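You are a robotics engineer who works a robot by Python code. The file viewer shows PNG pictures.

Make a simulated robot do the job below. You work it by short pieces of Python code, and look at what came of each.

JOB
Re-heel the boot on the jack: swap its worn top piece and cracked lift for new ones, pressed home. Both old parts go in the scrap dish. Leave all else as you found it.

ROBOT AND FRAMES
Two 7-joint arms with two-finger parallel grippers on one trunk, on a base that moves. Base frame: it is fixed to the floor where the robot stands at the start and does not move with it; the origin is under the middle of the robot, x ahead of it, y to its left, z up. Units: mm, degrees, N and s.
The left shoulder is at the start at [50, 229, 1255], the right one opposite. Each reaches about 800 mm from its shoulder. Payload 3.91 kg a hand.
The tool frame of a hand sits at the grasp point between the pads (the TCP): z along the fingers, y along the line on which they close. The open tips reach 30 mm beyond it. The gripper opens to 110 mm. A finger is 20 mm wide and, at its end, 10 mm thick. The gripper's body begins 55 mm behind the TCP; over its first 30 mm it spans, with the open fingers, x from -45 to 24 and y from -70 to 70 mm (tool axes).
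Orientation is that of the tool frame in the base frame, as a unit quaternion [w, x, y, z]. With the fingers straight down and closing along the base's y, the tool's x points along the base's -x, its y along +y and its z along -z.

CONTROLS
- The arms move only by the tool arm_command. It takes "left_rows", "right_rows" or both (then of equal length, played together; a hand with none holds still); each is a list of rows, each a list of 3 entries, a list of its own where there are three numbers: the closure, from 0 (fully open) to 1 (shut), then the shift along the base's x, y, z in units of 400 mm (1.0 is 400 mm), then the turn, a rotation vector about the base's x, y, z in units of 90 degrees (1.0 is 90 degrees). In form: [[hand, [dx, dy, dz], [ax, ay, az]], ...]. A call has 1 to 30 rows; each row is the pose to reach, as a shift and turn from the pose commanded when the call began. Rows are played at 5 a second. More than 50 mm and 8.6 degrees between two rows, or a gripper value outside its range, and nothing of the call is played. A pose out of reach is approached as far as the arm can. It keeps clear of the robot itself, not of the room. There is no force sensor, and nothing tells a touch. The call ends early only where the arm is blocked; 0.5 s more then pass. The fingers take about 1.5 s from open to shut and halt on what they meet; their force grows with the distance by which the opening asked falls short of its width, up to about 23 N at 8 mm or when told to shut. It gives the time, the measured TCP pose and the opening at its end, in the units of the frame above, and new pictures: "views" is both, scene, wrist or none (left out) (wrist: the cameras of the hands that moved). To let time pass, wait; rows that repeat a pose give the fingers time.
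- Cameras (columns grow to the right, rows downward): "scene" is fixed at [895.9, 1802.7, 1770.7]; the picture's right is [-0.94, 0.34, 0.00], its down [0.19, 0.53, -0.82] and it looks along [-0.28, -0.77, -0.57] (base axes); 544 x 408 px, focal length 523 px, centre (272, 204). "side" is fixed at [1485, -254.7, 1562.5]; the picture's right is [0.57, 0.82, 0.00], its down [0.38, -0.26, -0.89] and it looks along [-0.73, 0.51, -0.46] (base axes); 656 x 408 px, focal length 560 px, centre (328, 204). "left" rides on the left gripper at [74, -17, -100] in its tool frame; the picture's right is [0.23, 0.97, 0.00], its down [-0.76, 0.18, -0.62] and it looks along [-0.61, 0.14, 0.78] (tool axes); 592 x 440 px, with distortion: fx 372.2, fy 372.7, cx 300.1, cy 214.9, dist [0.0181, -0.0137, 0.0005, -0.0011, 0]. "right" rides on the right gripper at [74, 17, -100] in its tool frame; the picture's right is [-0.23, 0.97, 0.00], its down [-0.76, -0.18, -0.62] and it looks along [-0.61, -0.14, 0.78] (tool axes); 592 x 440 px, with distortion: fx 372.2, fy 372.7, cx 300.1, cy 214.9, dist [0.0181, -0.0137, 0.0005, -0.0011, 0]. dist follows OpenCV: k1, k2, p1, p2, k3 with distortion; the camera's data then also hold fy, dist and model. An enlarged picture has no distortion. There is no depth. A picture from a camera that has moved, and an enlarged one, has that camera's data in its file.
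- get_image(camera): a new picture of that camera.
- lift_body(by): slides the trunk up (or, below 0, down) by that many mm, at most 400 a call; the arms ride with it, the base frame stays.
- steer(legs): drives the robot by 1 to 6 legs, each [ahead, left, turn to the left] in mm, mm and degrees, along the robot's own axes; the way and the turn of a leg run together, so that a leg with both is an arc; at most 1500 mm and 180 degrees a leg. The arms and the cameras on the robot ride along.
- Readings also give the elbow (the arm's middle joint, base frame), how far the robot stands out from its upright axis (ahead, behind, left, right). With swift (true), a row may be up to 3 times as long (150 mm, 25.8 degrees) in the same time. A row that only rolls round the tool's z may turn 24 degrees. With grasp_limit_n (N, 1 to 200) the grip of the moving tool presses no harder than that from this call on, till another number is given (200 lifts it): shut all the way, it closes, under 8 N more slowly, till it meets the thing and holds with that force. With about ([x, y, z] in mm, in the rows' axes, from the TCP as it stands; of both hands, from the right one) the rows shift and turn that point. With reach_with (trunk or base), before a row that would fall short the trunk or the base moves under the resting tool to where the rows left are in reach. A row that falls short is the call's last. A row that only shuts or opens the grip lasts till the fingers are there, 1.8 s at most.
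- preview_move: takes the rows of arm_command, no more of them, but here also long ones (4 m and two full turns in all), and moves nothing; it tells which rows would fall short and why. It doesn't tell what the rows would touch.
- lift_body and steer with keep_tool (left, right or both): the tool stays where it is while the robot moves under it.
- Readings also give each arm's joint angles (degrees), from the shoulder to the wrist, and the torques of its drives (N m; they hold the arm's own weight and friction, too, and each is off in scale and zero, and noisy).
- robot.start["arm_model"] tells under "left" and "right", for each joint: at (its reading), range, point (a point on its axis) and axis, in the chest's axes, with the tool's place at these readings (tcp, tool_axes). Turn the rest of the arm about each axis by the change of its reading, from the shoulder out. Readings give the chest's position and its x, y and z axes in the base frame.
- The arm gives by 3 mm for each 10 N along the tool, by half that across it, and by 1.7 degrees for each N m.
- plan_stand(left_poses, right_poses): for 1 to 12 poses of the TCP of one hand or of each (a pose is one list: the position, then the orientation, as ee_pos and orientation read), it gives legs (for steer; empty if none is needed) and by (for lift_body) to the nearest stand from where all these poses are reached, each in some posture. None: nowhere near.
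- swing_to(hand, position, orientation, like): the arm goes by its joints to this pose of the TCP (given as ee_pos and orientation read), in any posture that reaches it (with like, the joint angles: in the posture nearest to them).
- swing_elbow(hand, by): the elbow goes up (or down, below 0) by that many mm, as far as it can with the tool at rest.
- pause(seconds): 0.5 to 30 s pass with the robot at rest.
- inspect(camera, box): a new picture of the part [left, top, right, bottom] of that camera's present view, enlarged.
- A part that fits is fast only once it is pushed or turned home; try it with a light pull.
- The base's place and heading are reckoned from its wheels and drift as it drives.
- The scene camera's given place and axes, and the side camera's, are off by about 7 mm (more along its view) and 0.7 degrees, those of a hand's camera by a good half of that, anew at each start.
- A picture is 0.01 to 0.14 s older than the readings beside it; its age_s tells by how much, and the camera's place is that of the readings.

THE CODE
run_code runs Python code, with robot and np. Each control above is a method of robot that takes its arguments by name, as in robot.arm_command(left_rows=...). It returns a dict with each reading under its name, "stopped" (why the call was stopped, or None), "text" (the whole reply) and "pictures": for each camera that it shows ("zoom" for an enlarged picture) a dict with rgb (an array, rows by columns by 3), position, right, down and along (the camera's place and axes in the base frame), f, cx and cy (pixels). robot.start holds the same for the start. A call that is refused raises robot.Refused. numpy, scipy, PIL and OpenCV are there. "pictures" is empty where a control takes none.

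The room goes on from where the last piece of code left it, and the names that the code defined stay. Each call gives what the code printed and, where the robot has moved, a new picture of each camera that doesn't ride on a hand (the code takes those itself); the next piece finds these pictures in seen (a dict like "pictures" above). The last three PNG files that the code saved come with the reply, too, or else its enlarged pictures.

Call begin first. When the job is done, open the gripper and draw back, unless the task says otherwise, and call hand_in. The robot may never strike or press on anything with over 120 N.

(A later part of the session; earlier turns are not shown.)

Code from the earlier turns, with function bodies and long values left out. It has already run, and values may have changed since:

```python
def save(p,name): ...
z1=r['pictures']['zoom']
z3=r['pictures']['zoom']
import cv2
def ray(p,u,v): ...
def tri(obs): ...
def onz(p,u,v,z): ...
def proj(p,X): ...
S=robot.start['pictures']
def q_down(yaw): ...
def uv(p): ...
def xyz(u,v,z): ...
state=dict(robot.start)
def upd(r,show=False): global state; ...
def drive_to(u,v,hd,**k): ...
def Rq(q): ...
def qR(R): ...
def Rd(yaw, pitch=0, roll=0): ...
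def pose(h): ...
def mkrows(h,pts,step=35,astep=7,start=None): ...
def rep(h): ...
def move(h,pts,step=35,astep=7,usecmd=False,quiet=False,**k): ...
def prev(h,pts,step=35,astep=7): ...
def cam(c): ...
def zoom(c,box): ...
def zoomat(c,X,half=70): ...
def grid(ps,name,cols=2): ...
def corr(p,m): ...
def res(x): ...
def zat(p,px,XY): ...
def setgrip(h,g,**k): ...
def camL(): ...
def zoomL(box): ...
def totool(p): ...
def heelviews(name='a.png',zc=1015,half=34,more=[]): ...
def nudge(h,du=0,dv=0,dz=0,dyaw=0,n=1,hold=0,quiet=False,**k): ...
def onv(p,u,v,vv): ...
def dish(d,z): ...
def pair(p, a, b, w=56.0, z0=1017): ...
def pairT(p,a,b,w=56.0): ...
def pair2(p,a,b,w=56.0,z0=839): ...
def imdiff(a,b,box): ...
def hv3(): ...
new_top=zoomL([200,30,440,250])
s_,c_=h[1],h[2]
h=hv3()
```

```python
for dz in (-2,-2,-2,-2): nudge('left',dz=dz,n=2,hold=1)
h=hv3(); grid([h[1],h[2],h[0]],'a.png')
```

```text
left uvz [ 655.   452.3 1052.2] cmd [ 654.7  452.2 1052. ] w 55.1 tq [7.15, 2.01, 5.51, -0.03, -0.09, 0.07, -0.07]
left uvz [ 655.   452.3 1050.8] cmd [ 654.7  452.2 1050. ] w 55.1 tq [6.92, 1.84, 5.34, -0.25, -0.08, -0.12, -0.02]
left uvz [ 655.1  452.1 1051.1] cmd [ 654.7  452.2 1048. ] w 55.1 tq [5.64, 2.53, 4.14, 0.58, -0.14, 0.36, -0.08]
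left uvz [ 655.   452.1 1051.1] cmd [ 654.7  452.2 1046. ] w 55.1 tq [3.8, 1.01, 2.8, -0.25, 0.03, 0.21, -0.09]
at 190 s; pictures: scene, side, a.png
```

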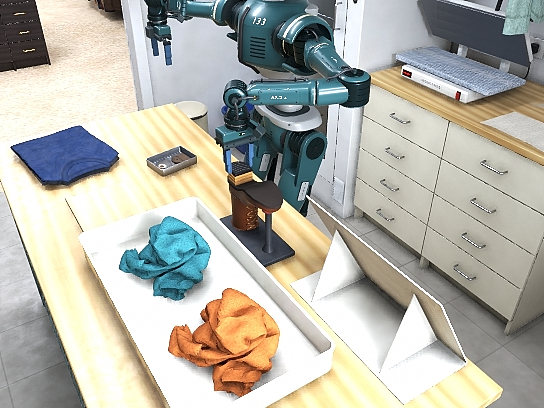

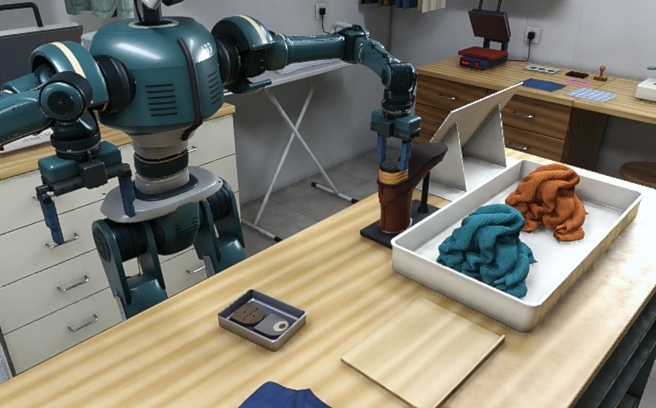

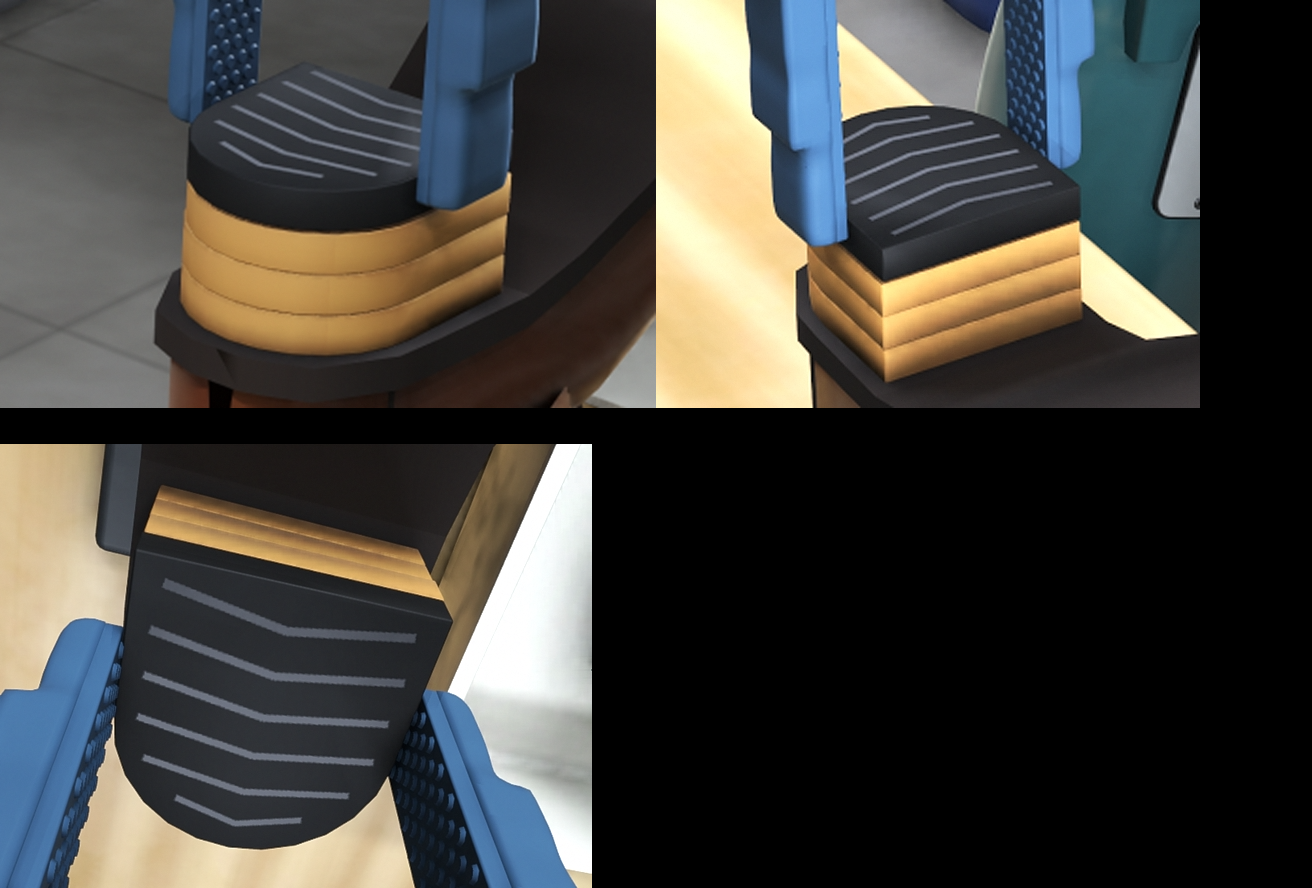

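```python
nudge('left',dz=4.5,n=2)
setgrip('left',1-68/110)
before=hv3()
nudge('left',dz=18,n=3)
setgrip('left',1-18/110)
nudge('left',dv=-3.5,dz=-9,n=3)
for dz in (-4,-4,-4,-4,-3): nudge('left',dz=dz,n=2,hold=1)
upd(robot.pause(seconds=1.0)); print(uv(pose('left')[0]),state['left_joint torques'])
h=hv3(); grid([before[1],before[2],h[1],h[2]],'a.png')
```

```text
left uvz [ 655.1  452.1 1051.1] cmd [ 654.7  452.2 1050.5] w 55.1 tq [7.5, 2.9, 5.64, 0.63, -0.04, -0.02, -0.04]
left width 68.3
left uvz [ 654.9  450.9 1068.9] cmd [ 654.7  452.2 1068.5] w 68.3 tq [7.55, 2.38, 5.55, -0.03, 0.0, -0.07, -0.11]
left width 18.2
left uvz [ 654.2  447.2 1059.5] cmd [ 654.7  448.7 1059.5] w 18.2 tq [6.94, 2.69, 5.42, 0.37, -0.09, 0.05, -0.07]
left uvz [ 654.7  447.6 1057.2] cmd [ 654.7  448.7 1055.5] w 18.1 tq [6.54, 1.92, 4.75, 0.05, -0.01, -0.05, -0.08]
left uvz [ 654.7  447.6 1057.1] cmd [ 654.7  448.7 1051.5] w 18.2 tq [3.28, 1.21, 2.46, -0.09, -0.1, 0.43, -0.06]
left uvz [ 654.5  447.5 1057. ] cmd [ 654.7  448.7 1047.5] w 18.2 tq [1.53, 0.4, 0.32, -0.09, 0.06, 0.46, -0.1]
left uvz [ 654.5  447.5 1056.9] cmd [ 654.7  448.7 1043.5] w 18.2 tq [-0.29, -0.75, -1.56, -0.08, 0.07, 1.09, -0.05]
left uvz [ 654.5  447.4 1056.9] cmd [ 654.7  448.7 1040.5] w 18.2 tq [-1.98, -0.21, -2.88, -0.15, 0.09, 1.06, -0.04]
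[ 654.547  447.484 1056.9  ] [-1.85, -0.31, -2.68, 0.13, 0.03, 1.04, -0.06]
at 199 s; pictures: scene, side, a.png
```

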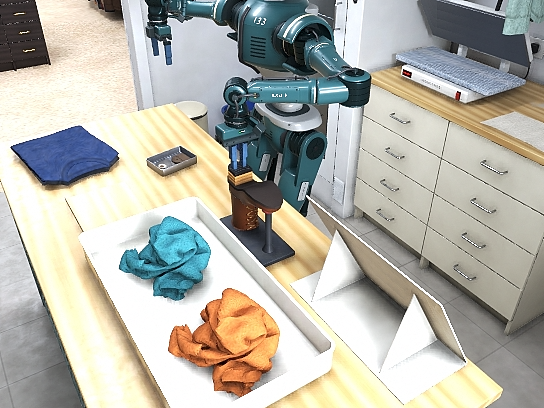

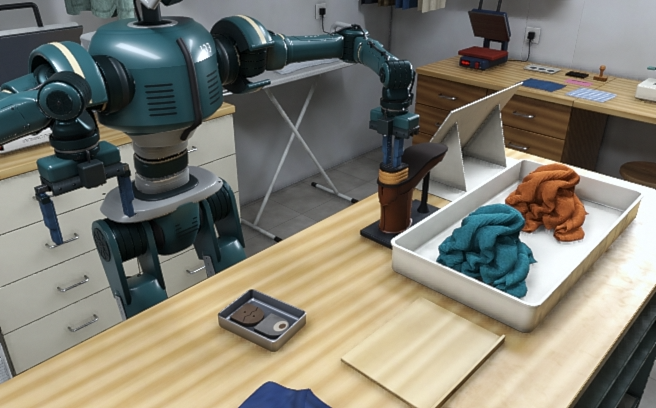

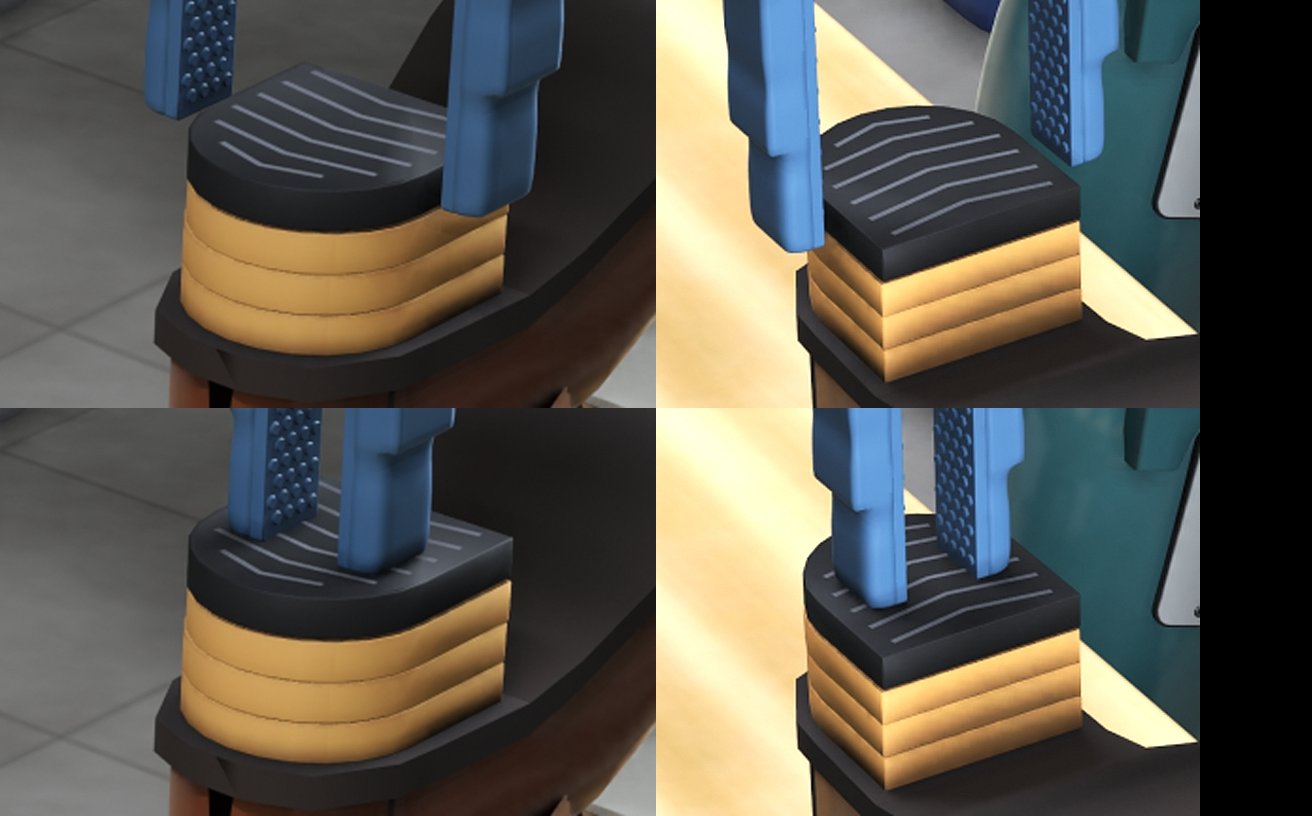

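```python
print(state['chest position'])
nudge('left',dz=18,n=5)
nudge('left',dz=10,dv=3,n=2)
setgrip('left',1-68/110)
nudge('left',dz=25,n=2)
n1=zoom('side',[350,125,470,225]); n3=zoom('scene',[205,150,315,270])
def crop(p,b,k=3): return cv2.resize(np.asarray(p['rgb']).astype(np.uint8)[b[1]:b[3],b[0]:b[2]],None,fx=k,fy=k,interpolation=cv2.INTER_CUBIC)
grid([crop(z1,(190,125,335,255),4),crop(n1,(190,125,335,255),4),crop(z3,(150,30,260,130),4),crop(n3,(150,30,260,130),4)],'b.png')
nudge('left',dz=-30,n=3)
nudge('left',dz=-12.5,n=3)
setgrip('left',1.0,grasp_limit_n=2); upd(robot.pause(seconds=1.0)); print(state['left_width'],state['left_joint torques'])
p0=hv3()
for dz in (1,1,1): nudge('left',dz=dz,hold=2)
p1=hv3(); grid([p0[1],p0[2],p1[1],p1[2]],'a.png')
```

```text
[246.5, 124.0, 1263.5]
left uvz [ 654.8  447.3 1058.4] cmd [ 654.7  448.7 1058.5] w 18.2 tq [7.34, 2.68, 5.5, 0.31, -0.1, 0.06, -0.09]
left uvz [ 655.1  451.  1067.8] cmd [ 654.7  451.7 1068.5] w 18.2 tq [6.9, 2.26, 5.19, -0.13, -0.14, 0.08, -0.09]
left width 68.4
left uvz [ 654.6  451.7 1091.5] cmd [ 654.7  451.7 1093.5] w 68.4 tq [7.52, 1.63, 5.48, -0.28, 0.01, -0.1, -0.1]
left uvz [ 654.9  452.  1064. ] cmd [ 654.7  451.7 1063.5] w 68.4 tq [7.42, 3.05, 5.51, 0.15, -0.04, -0.02, -0.07]
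left uvz [ 654.3  451.7 1050.1] cmd [ 654.7  451.7 1051. ] w 68.4 tq [7.04, 2.47, 5.28, 0.28, -0.1, 0.02, -0.09]
left width 55.8
55.8 [7.24, 2.86, 5.5, -0.01, -0.08, 0.02, -0.08]
left uvz [ 654.2  451.6 1050.1] cmd [ 654.7  451.7 1052. ] w 55.8 tq [8.19, 3.31, 6.08, 0.16, -0.12, -0.02, -0.09]
left uvz [ 655.   452.  1052.7] cmd [ 654.7  451.7 1053. ] w 55.9 tq [8.56, 3.53, 6.35, 0.03, -0.08, 0.09, -0.03]
left uvz [ 655.1  451.8 1053.3] cmd [ 654.7  451.7 1054. ] w 56.0 tq [8.7, 2.73, 6.43, -0.09, -0.15, -0.05, 0.0]
at 210 s; pictures: scene, side, b.png, a.png
```

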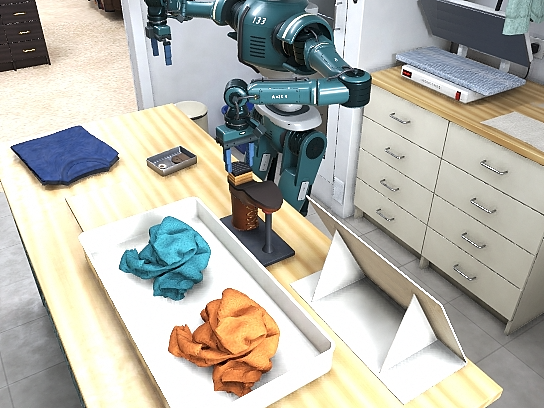

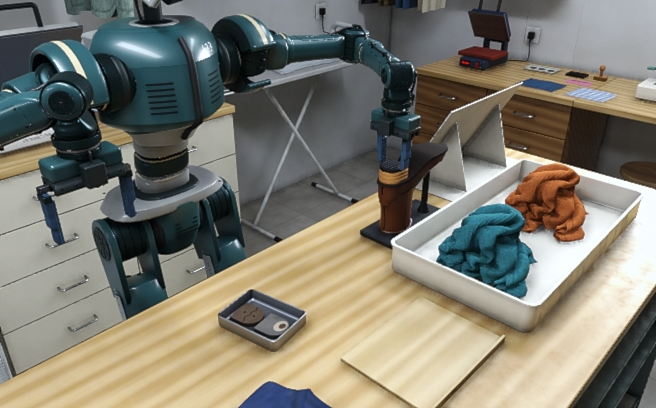

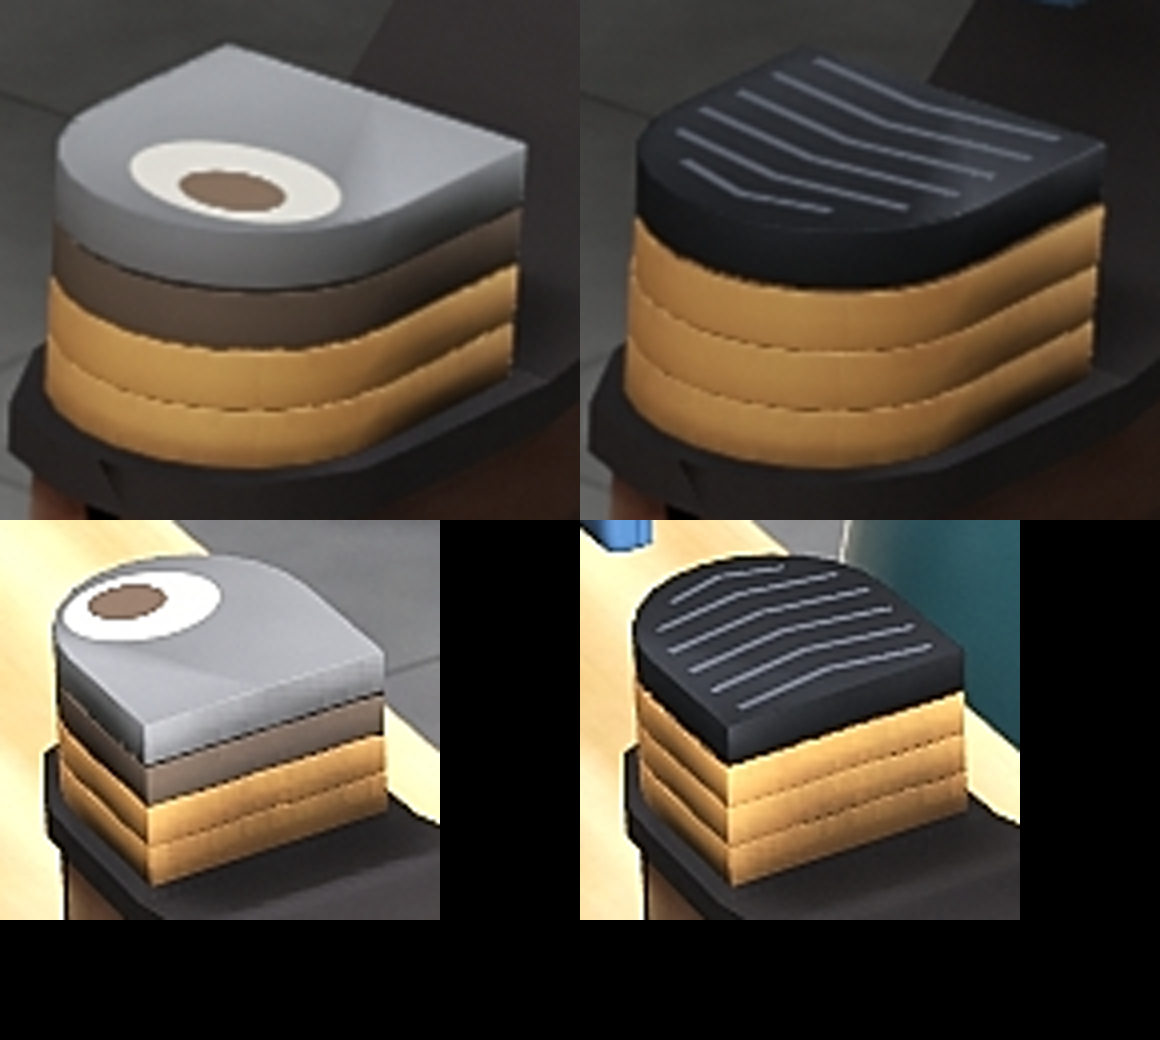

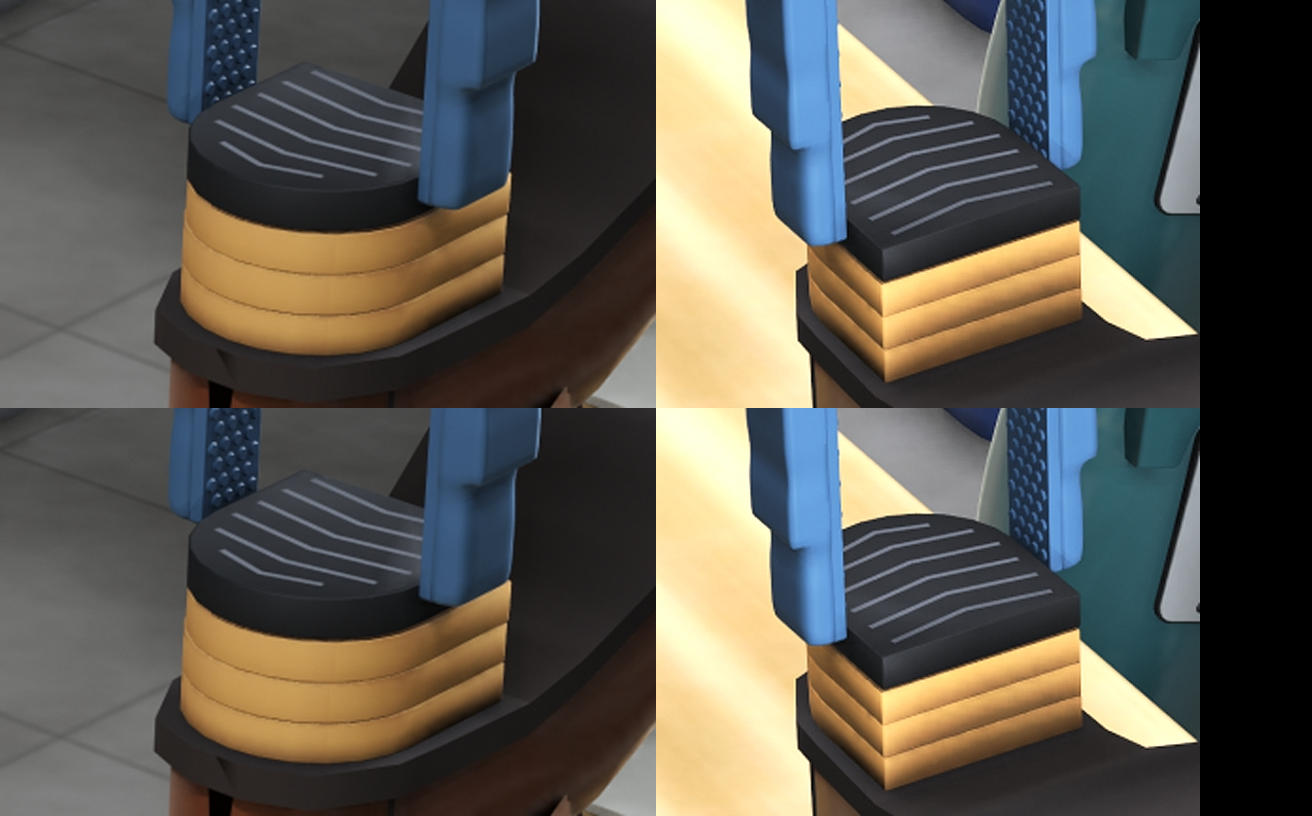

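```python
setgrip('left',1-68/110,grasp_limit_n=200)
nudge('left',dz=15,n=3)
setgrip('left',1-18/110)
nudge('left',dv=-3,dz=-10,n=3)
nudge('left',dz=-15,n=6,hold=3)
nudge('left',dz=16,n=5)
nudge('left',dz=60,n=4)
setgrip('left',0)
f=zoomL([200,30,440,250])
move('left',[(xyz(640,400,1170),Rd(-70)),(xyz(560,330,1200),Rd(0))])
a=zoomat('side',xyz(657,470,990),40); b=zoom('scene',[205,150,315,270]); d=zoomat('side',dish(670,840),40)
grid([a,b,f,d],'a.png')
S2={c:cam(c) for c in('scene','side')}
grid([S['scene'],S2['scene'],S['side'],S2['side']],'b.png')
```

```text
left width 67.8
left uvz [ 653.8  451.9 1068.8] cmd [ 654.7  451.7 1069. ] w 67.8 tq [7.37, 2.66, 5.41, -0.13, 0.0, -0.07, -0.12]
left width 18.3
left uvz [ 655.   448.8 1059.4] cmd [ 654.7  448.7 1059. ] w 18.3 tq [7.04, 2.2, 5.27, 0.15, -0.13, 0.06, -0.03]
left uvz [ 655.9  448.3 1055.4] cmd [ 654.7  448.7 1044. ] w 18.4 tq [-0.5, -0.02, -1.58, 0.02, 0.02, 0.86, -0.02]
left uvz [ 655.5  448.2 1059.2] cmd [ 654.7  448.7 1060. ] w 18.3 tq [7.49, 3.25, 5.47, 0.52, -0.02, -0.05, -0.1]
left uvz [ 655.5  448.5 1120.4] cmd [ 654.7  448.7 1120. ] w 18.3 tq [7.02, 2.22, 5.04, -0.45, -0.08, 0.05, -0.07]
left width 110.1
left uvz [ 559.3  329.7 1198.9] yaw 0.1 zdir [ 0.  0. -1.] w 110.1 q [96.2, 70.7, -67.8, 135.0, 112.0, -108.0, 68.4] t 224.0
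at 224 s; pictures: scene, side, a.png, b.png
```

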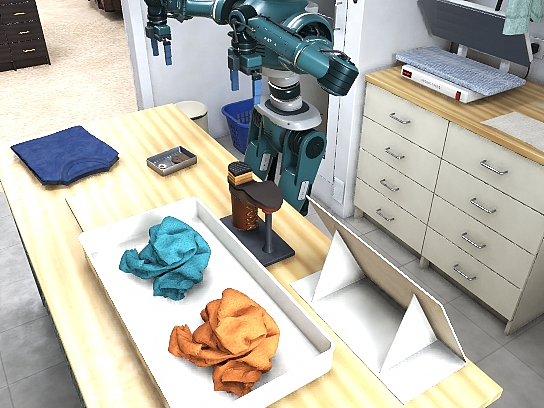

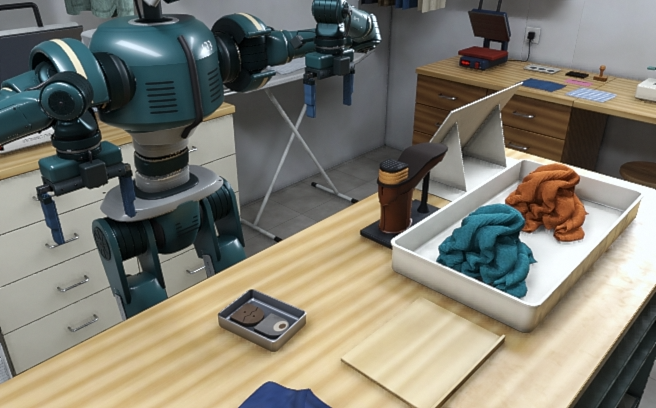

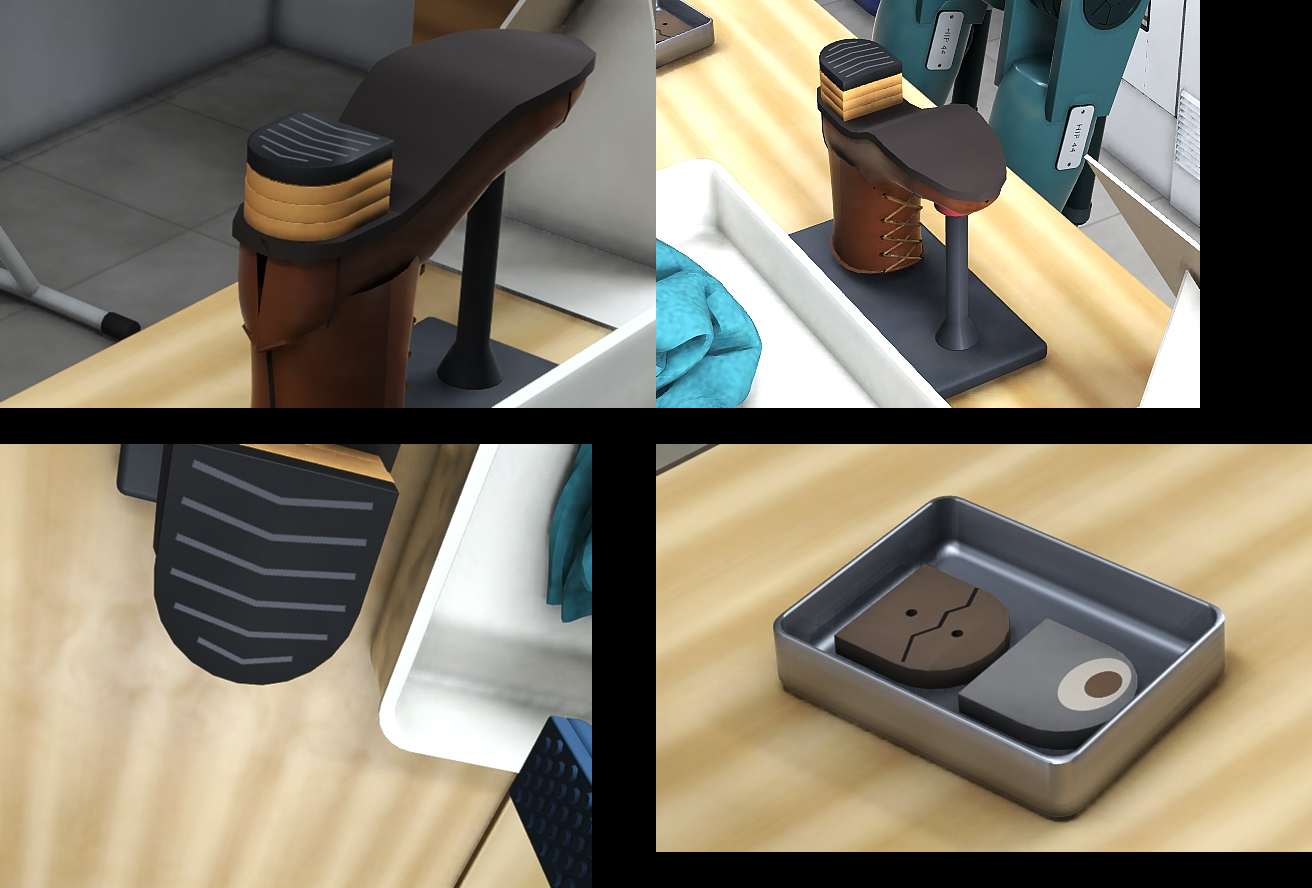

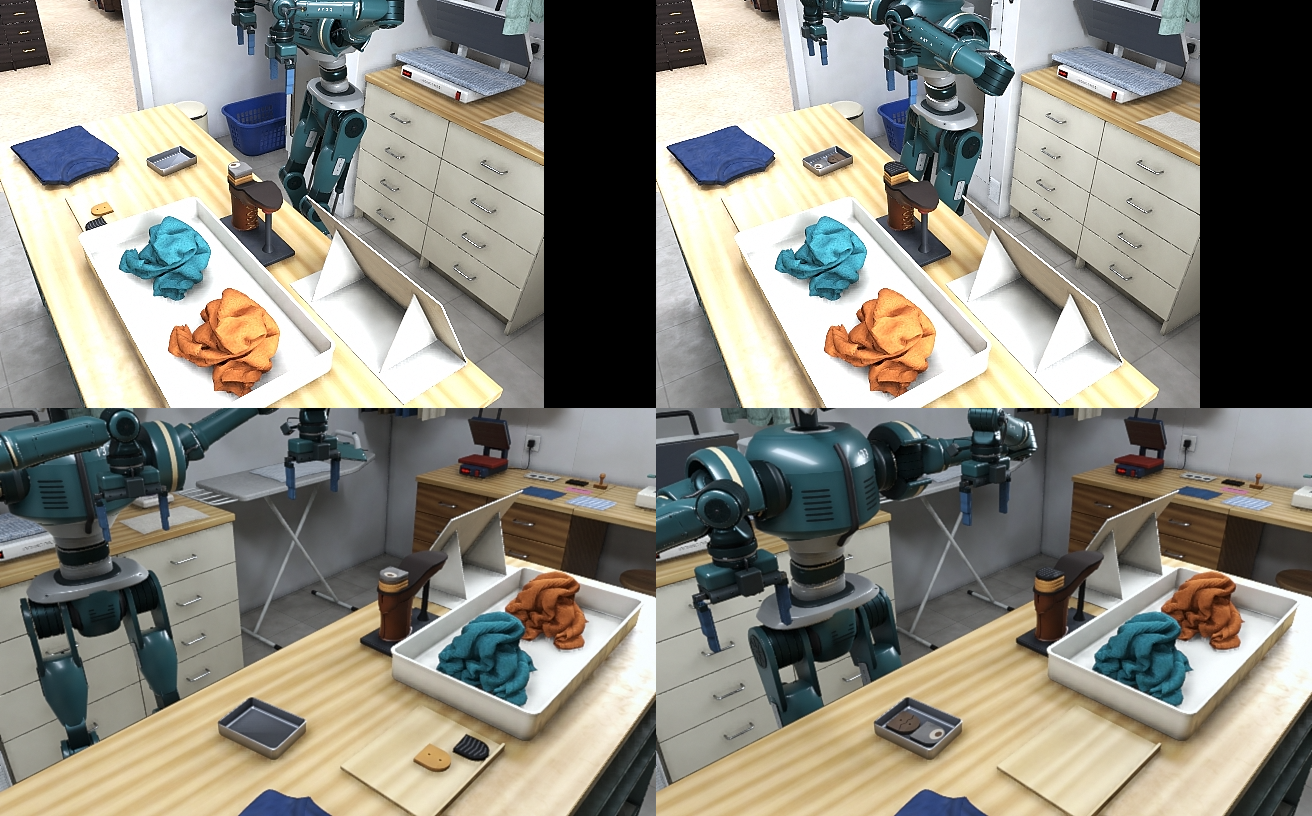

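Request:
hand_in()

```text
Handed in.
```

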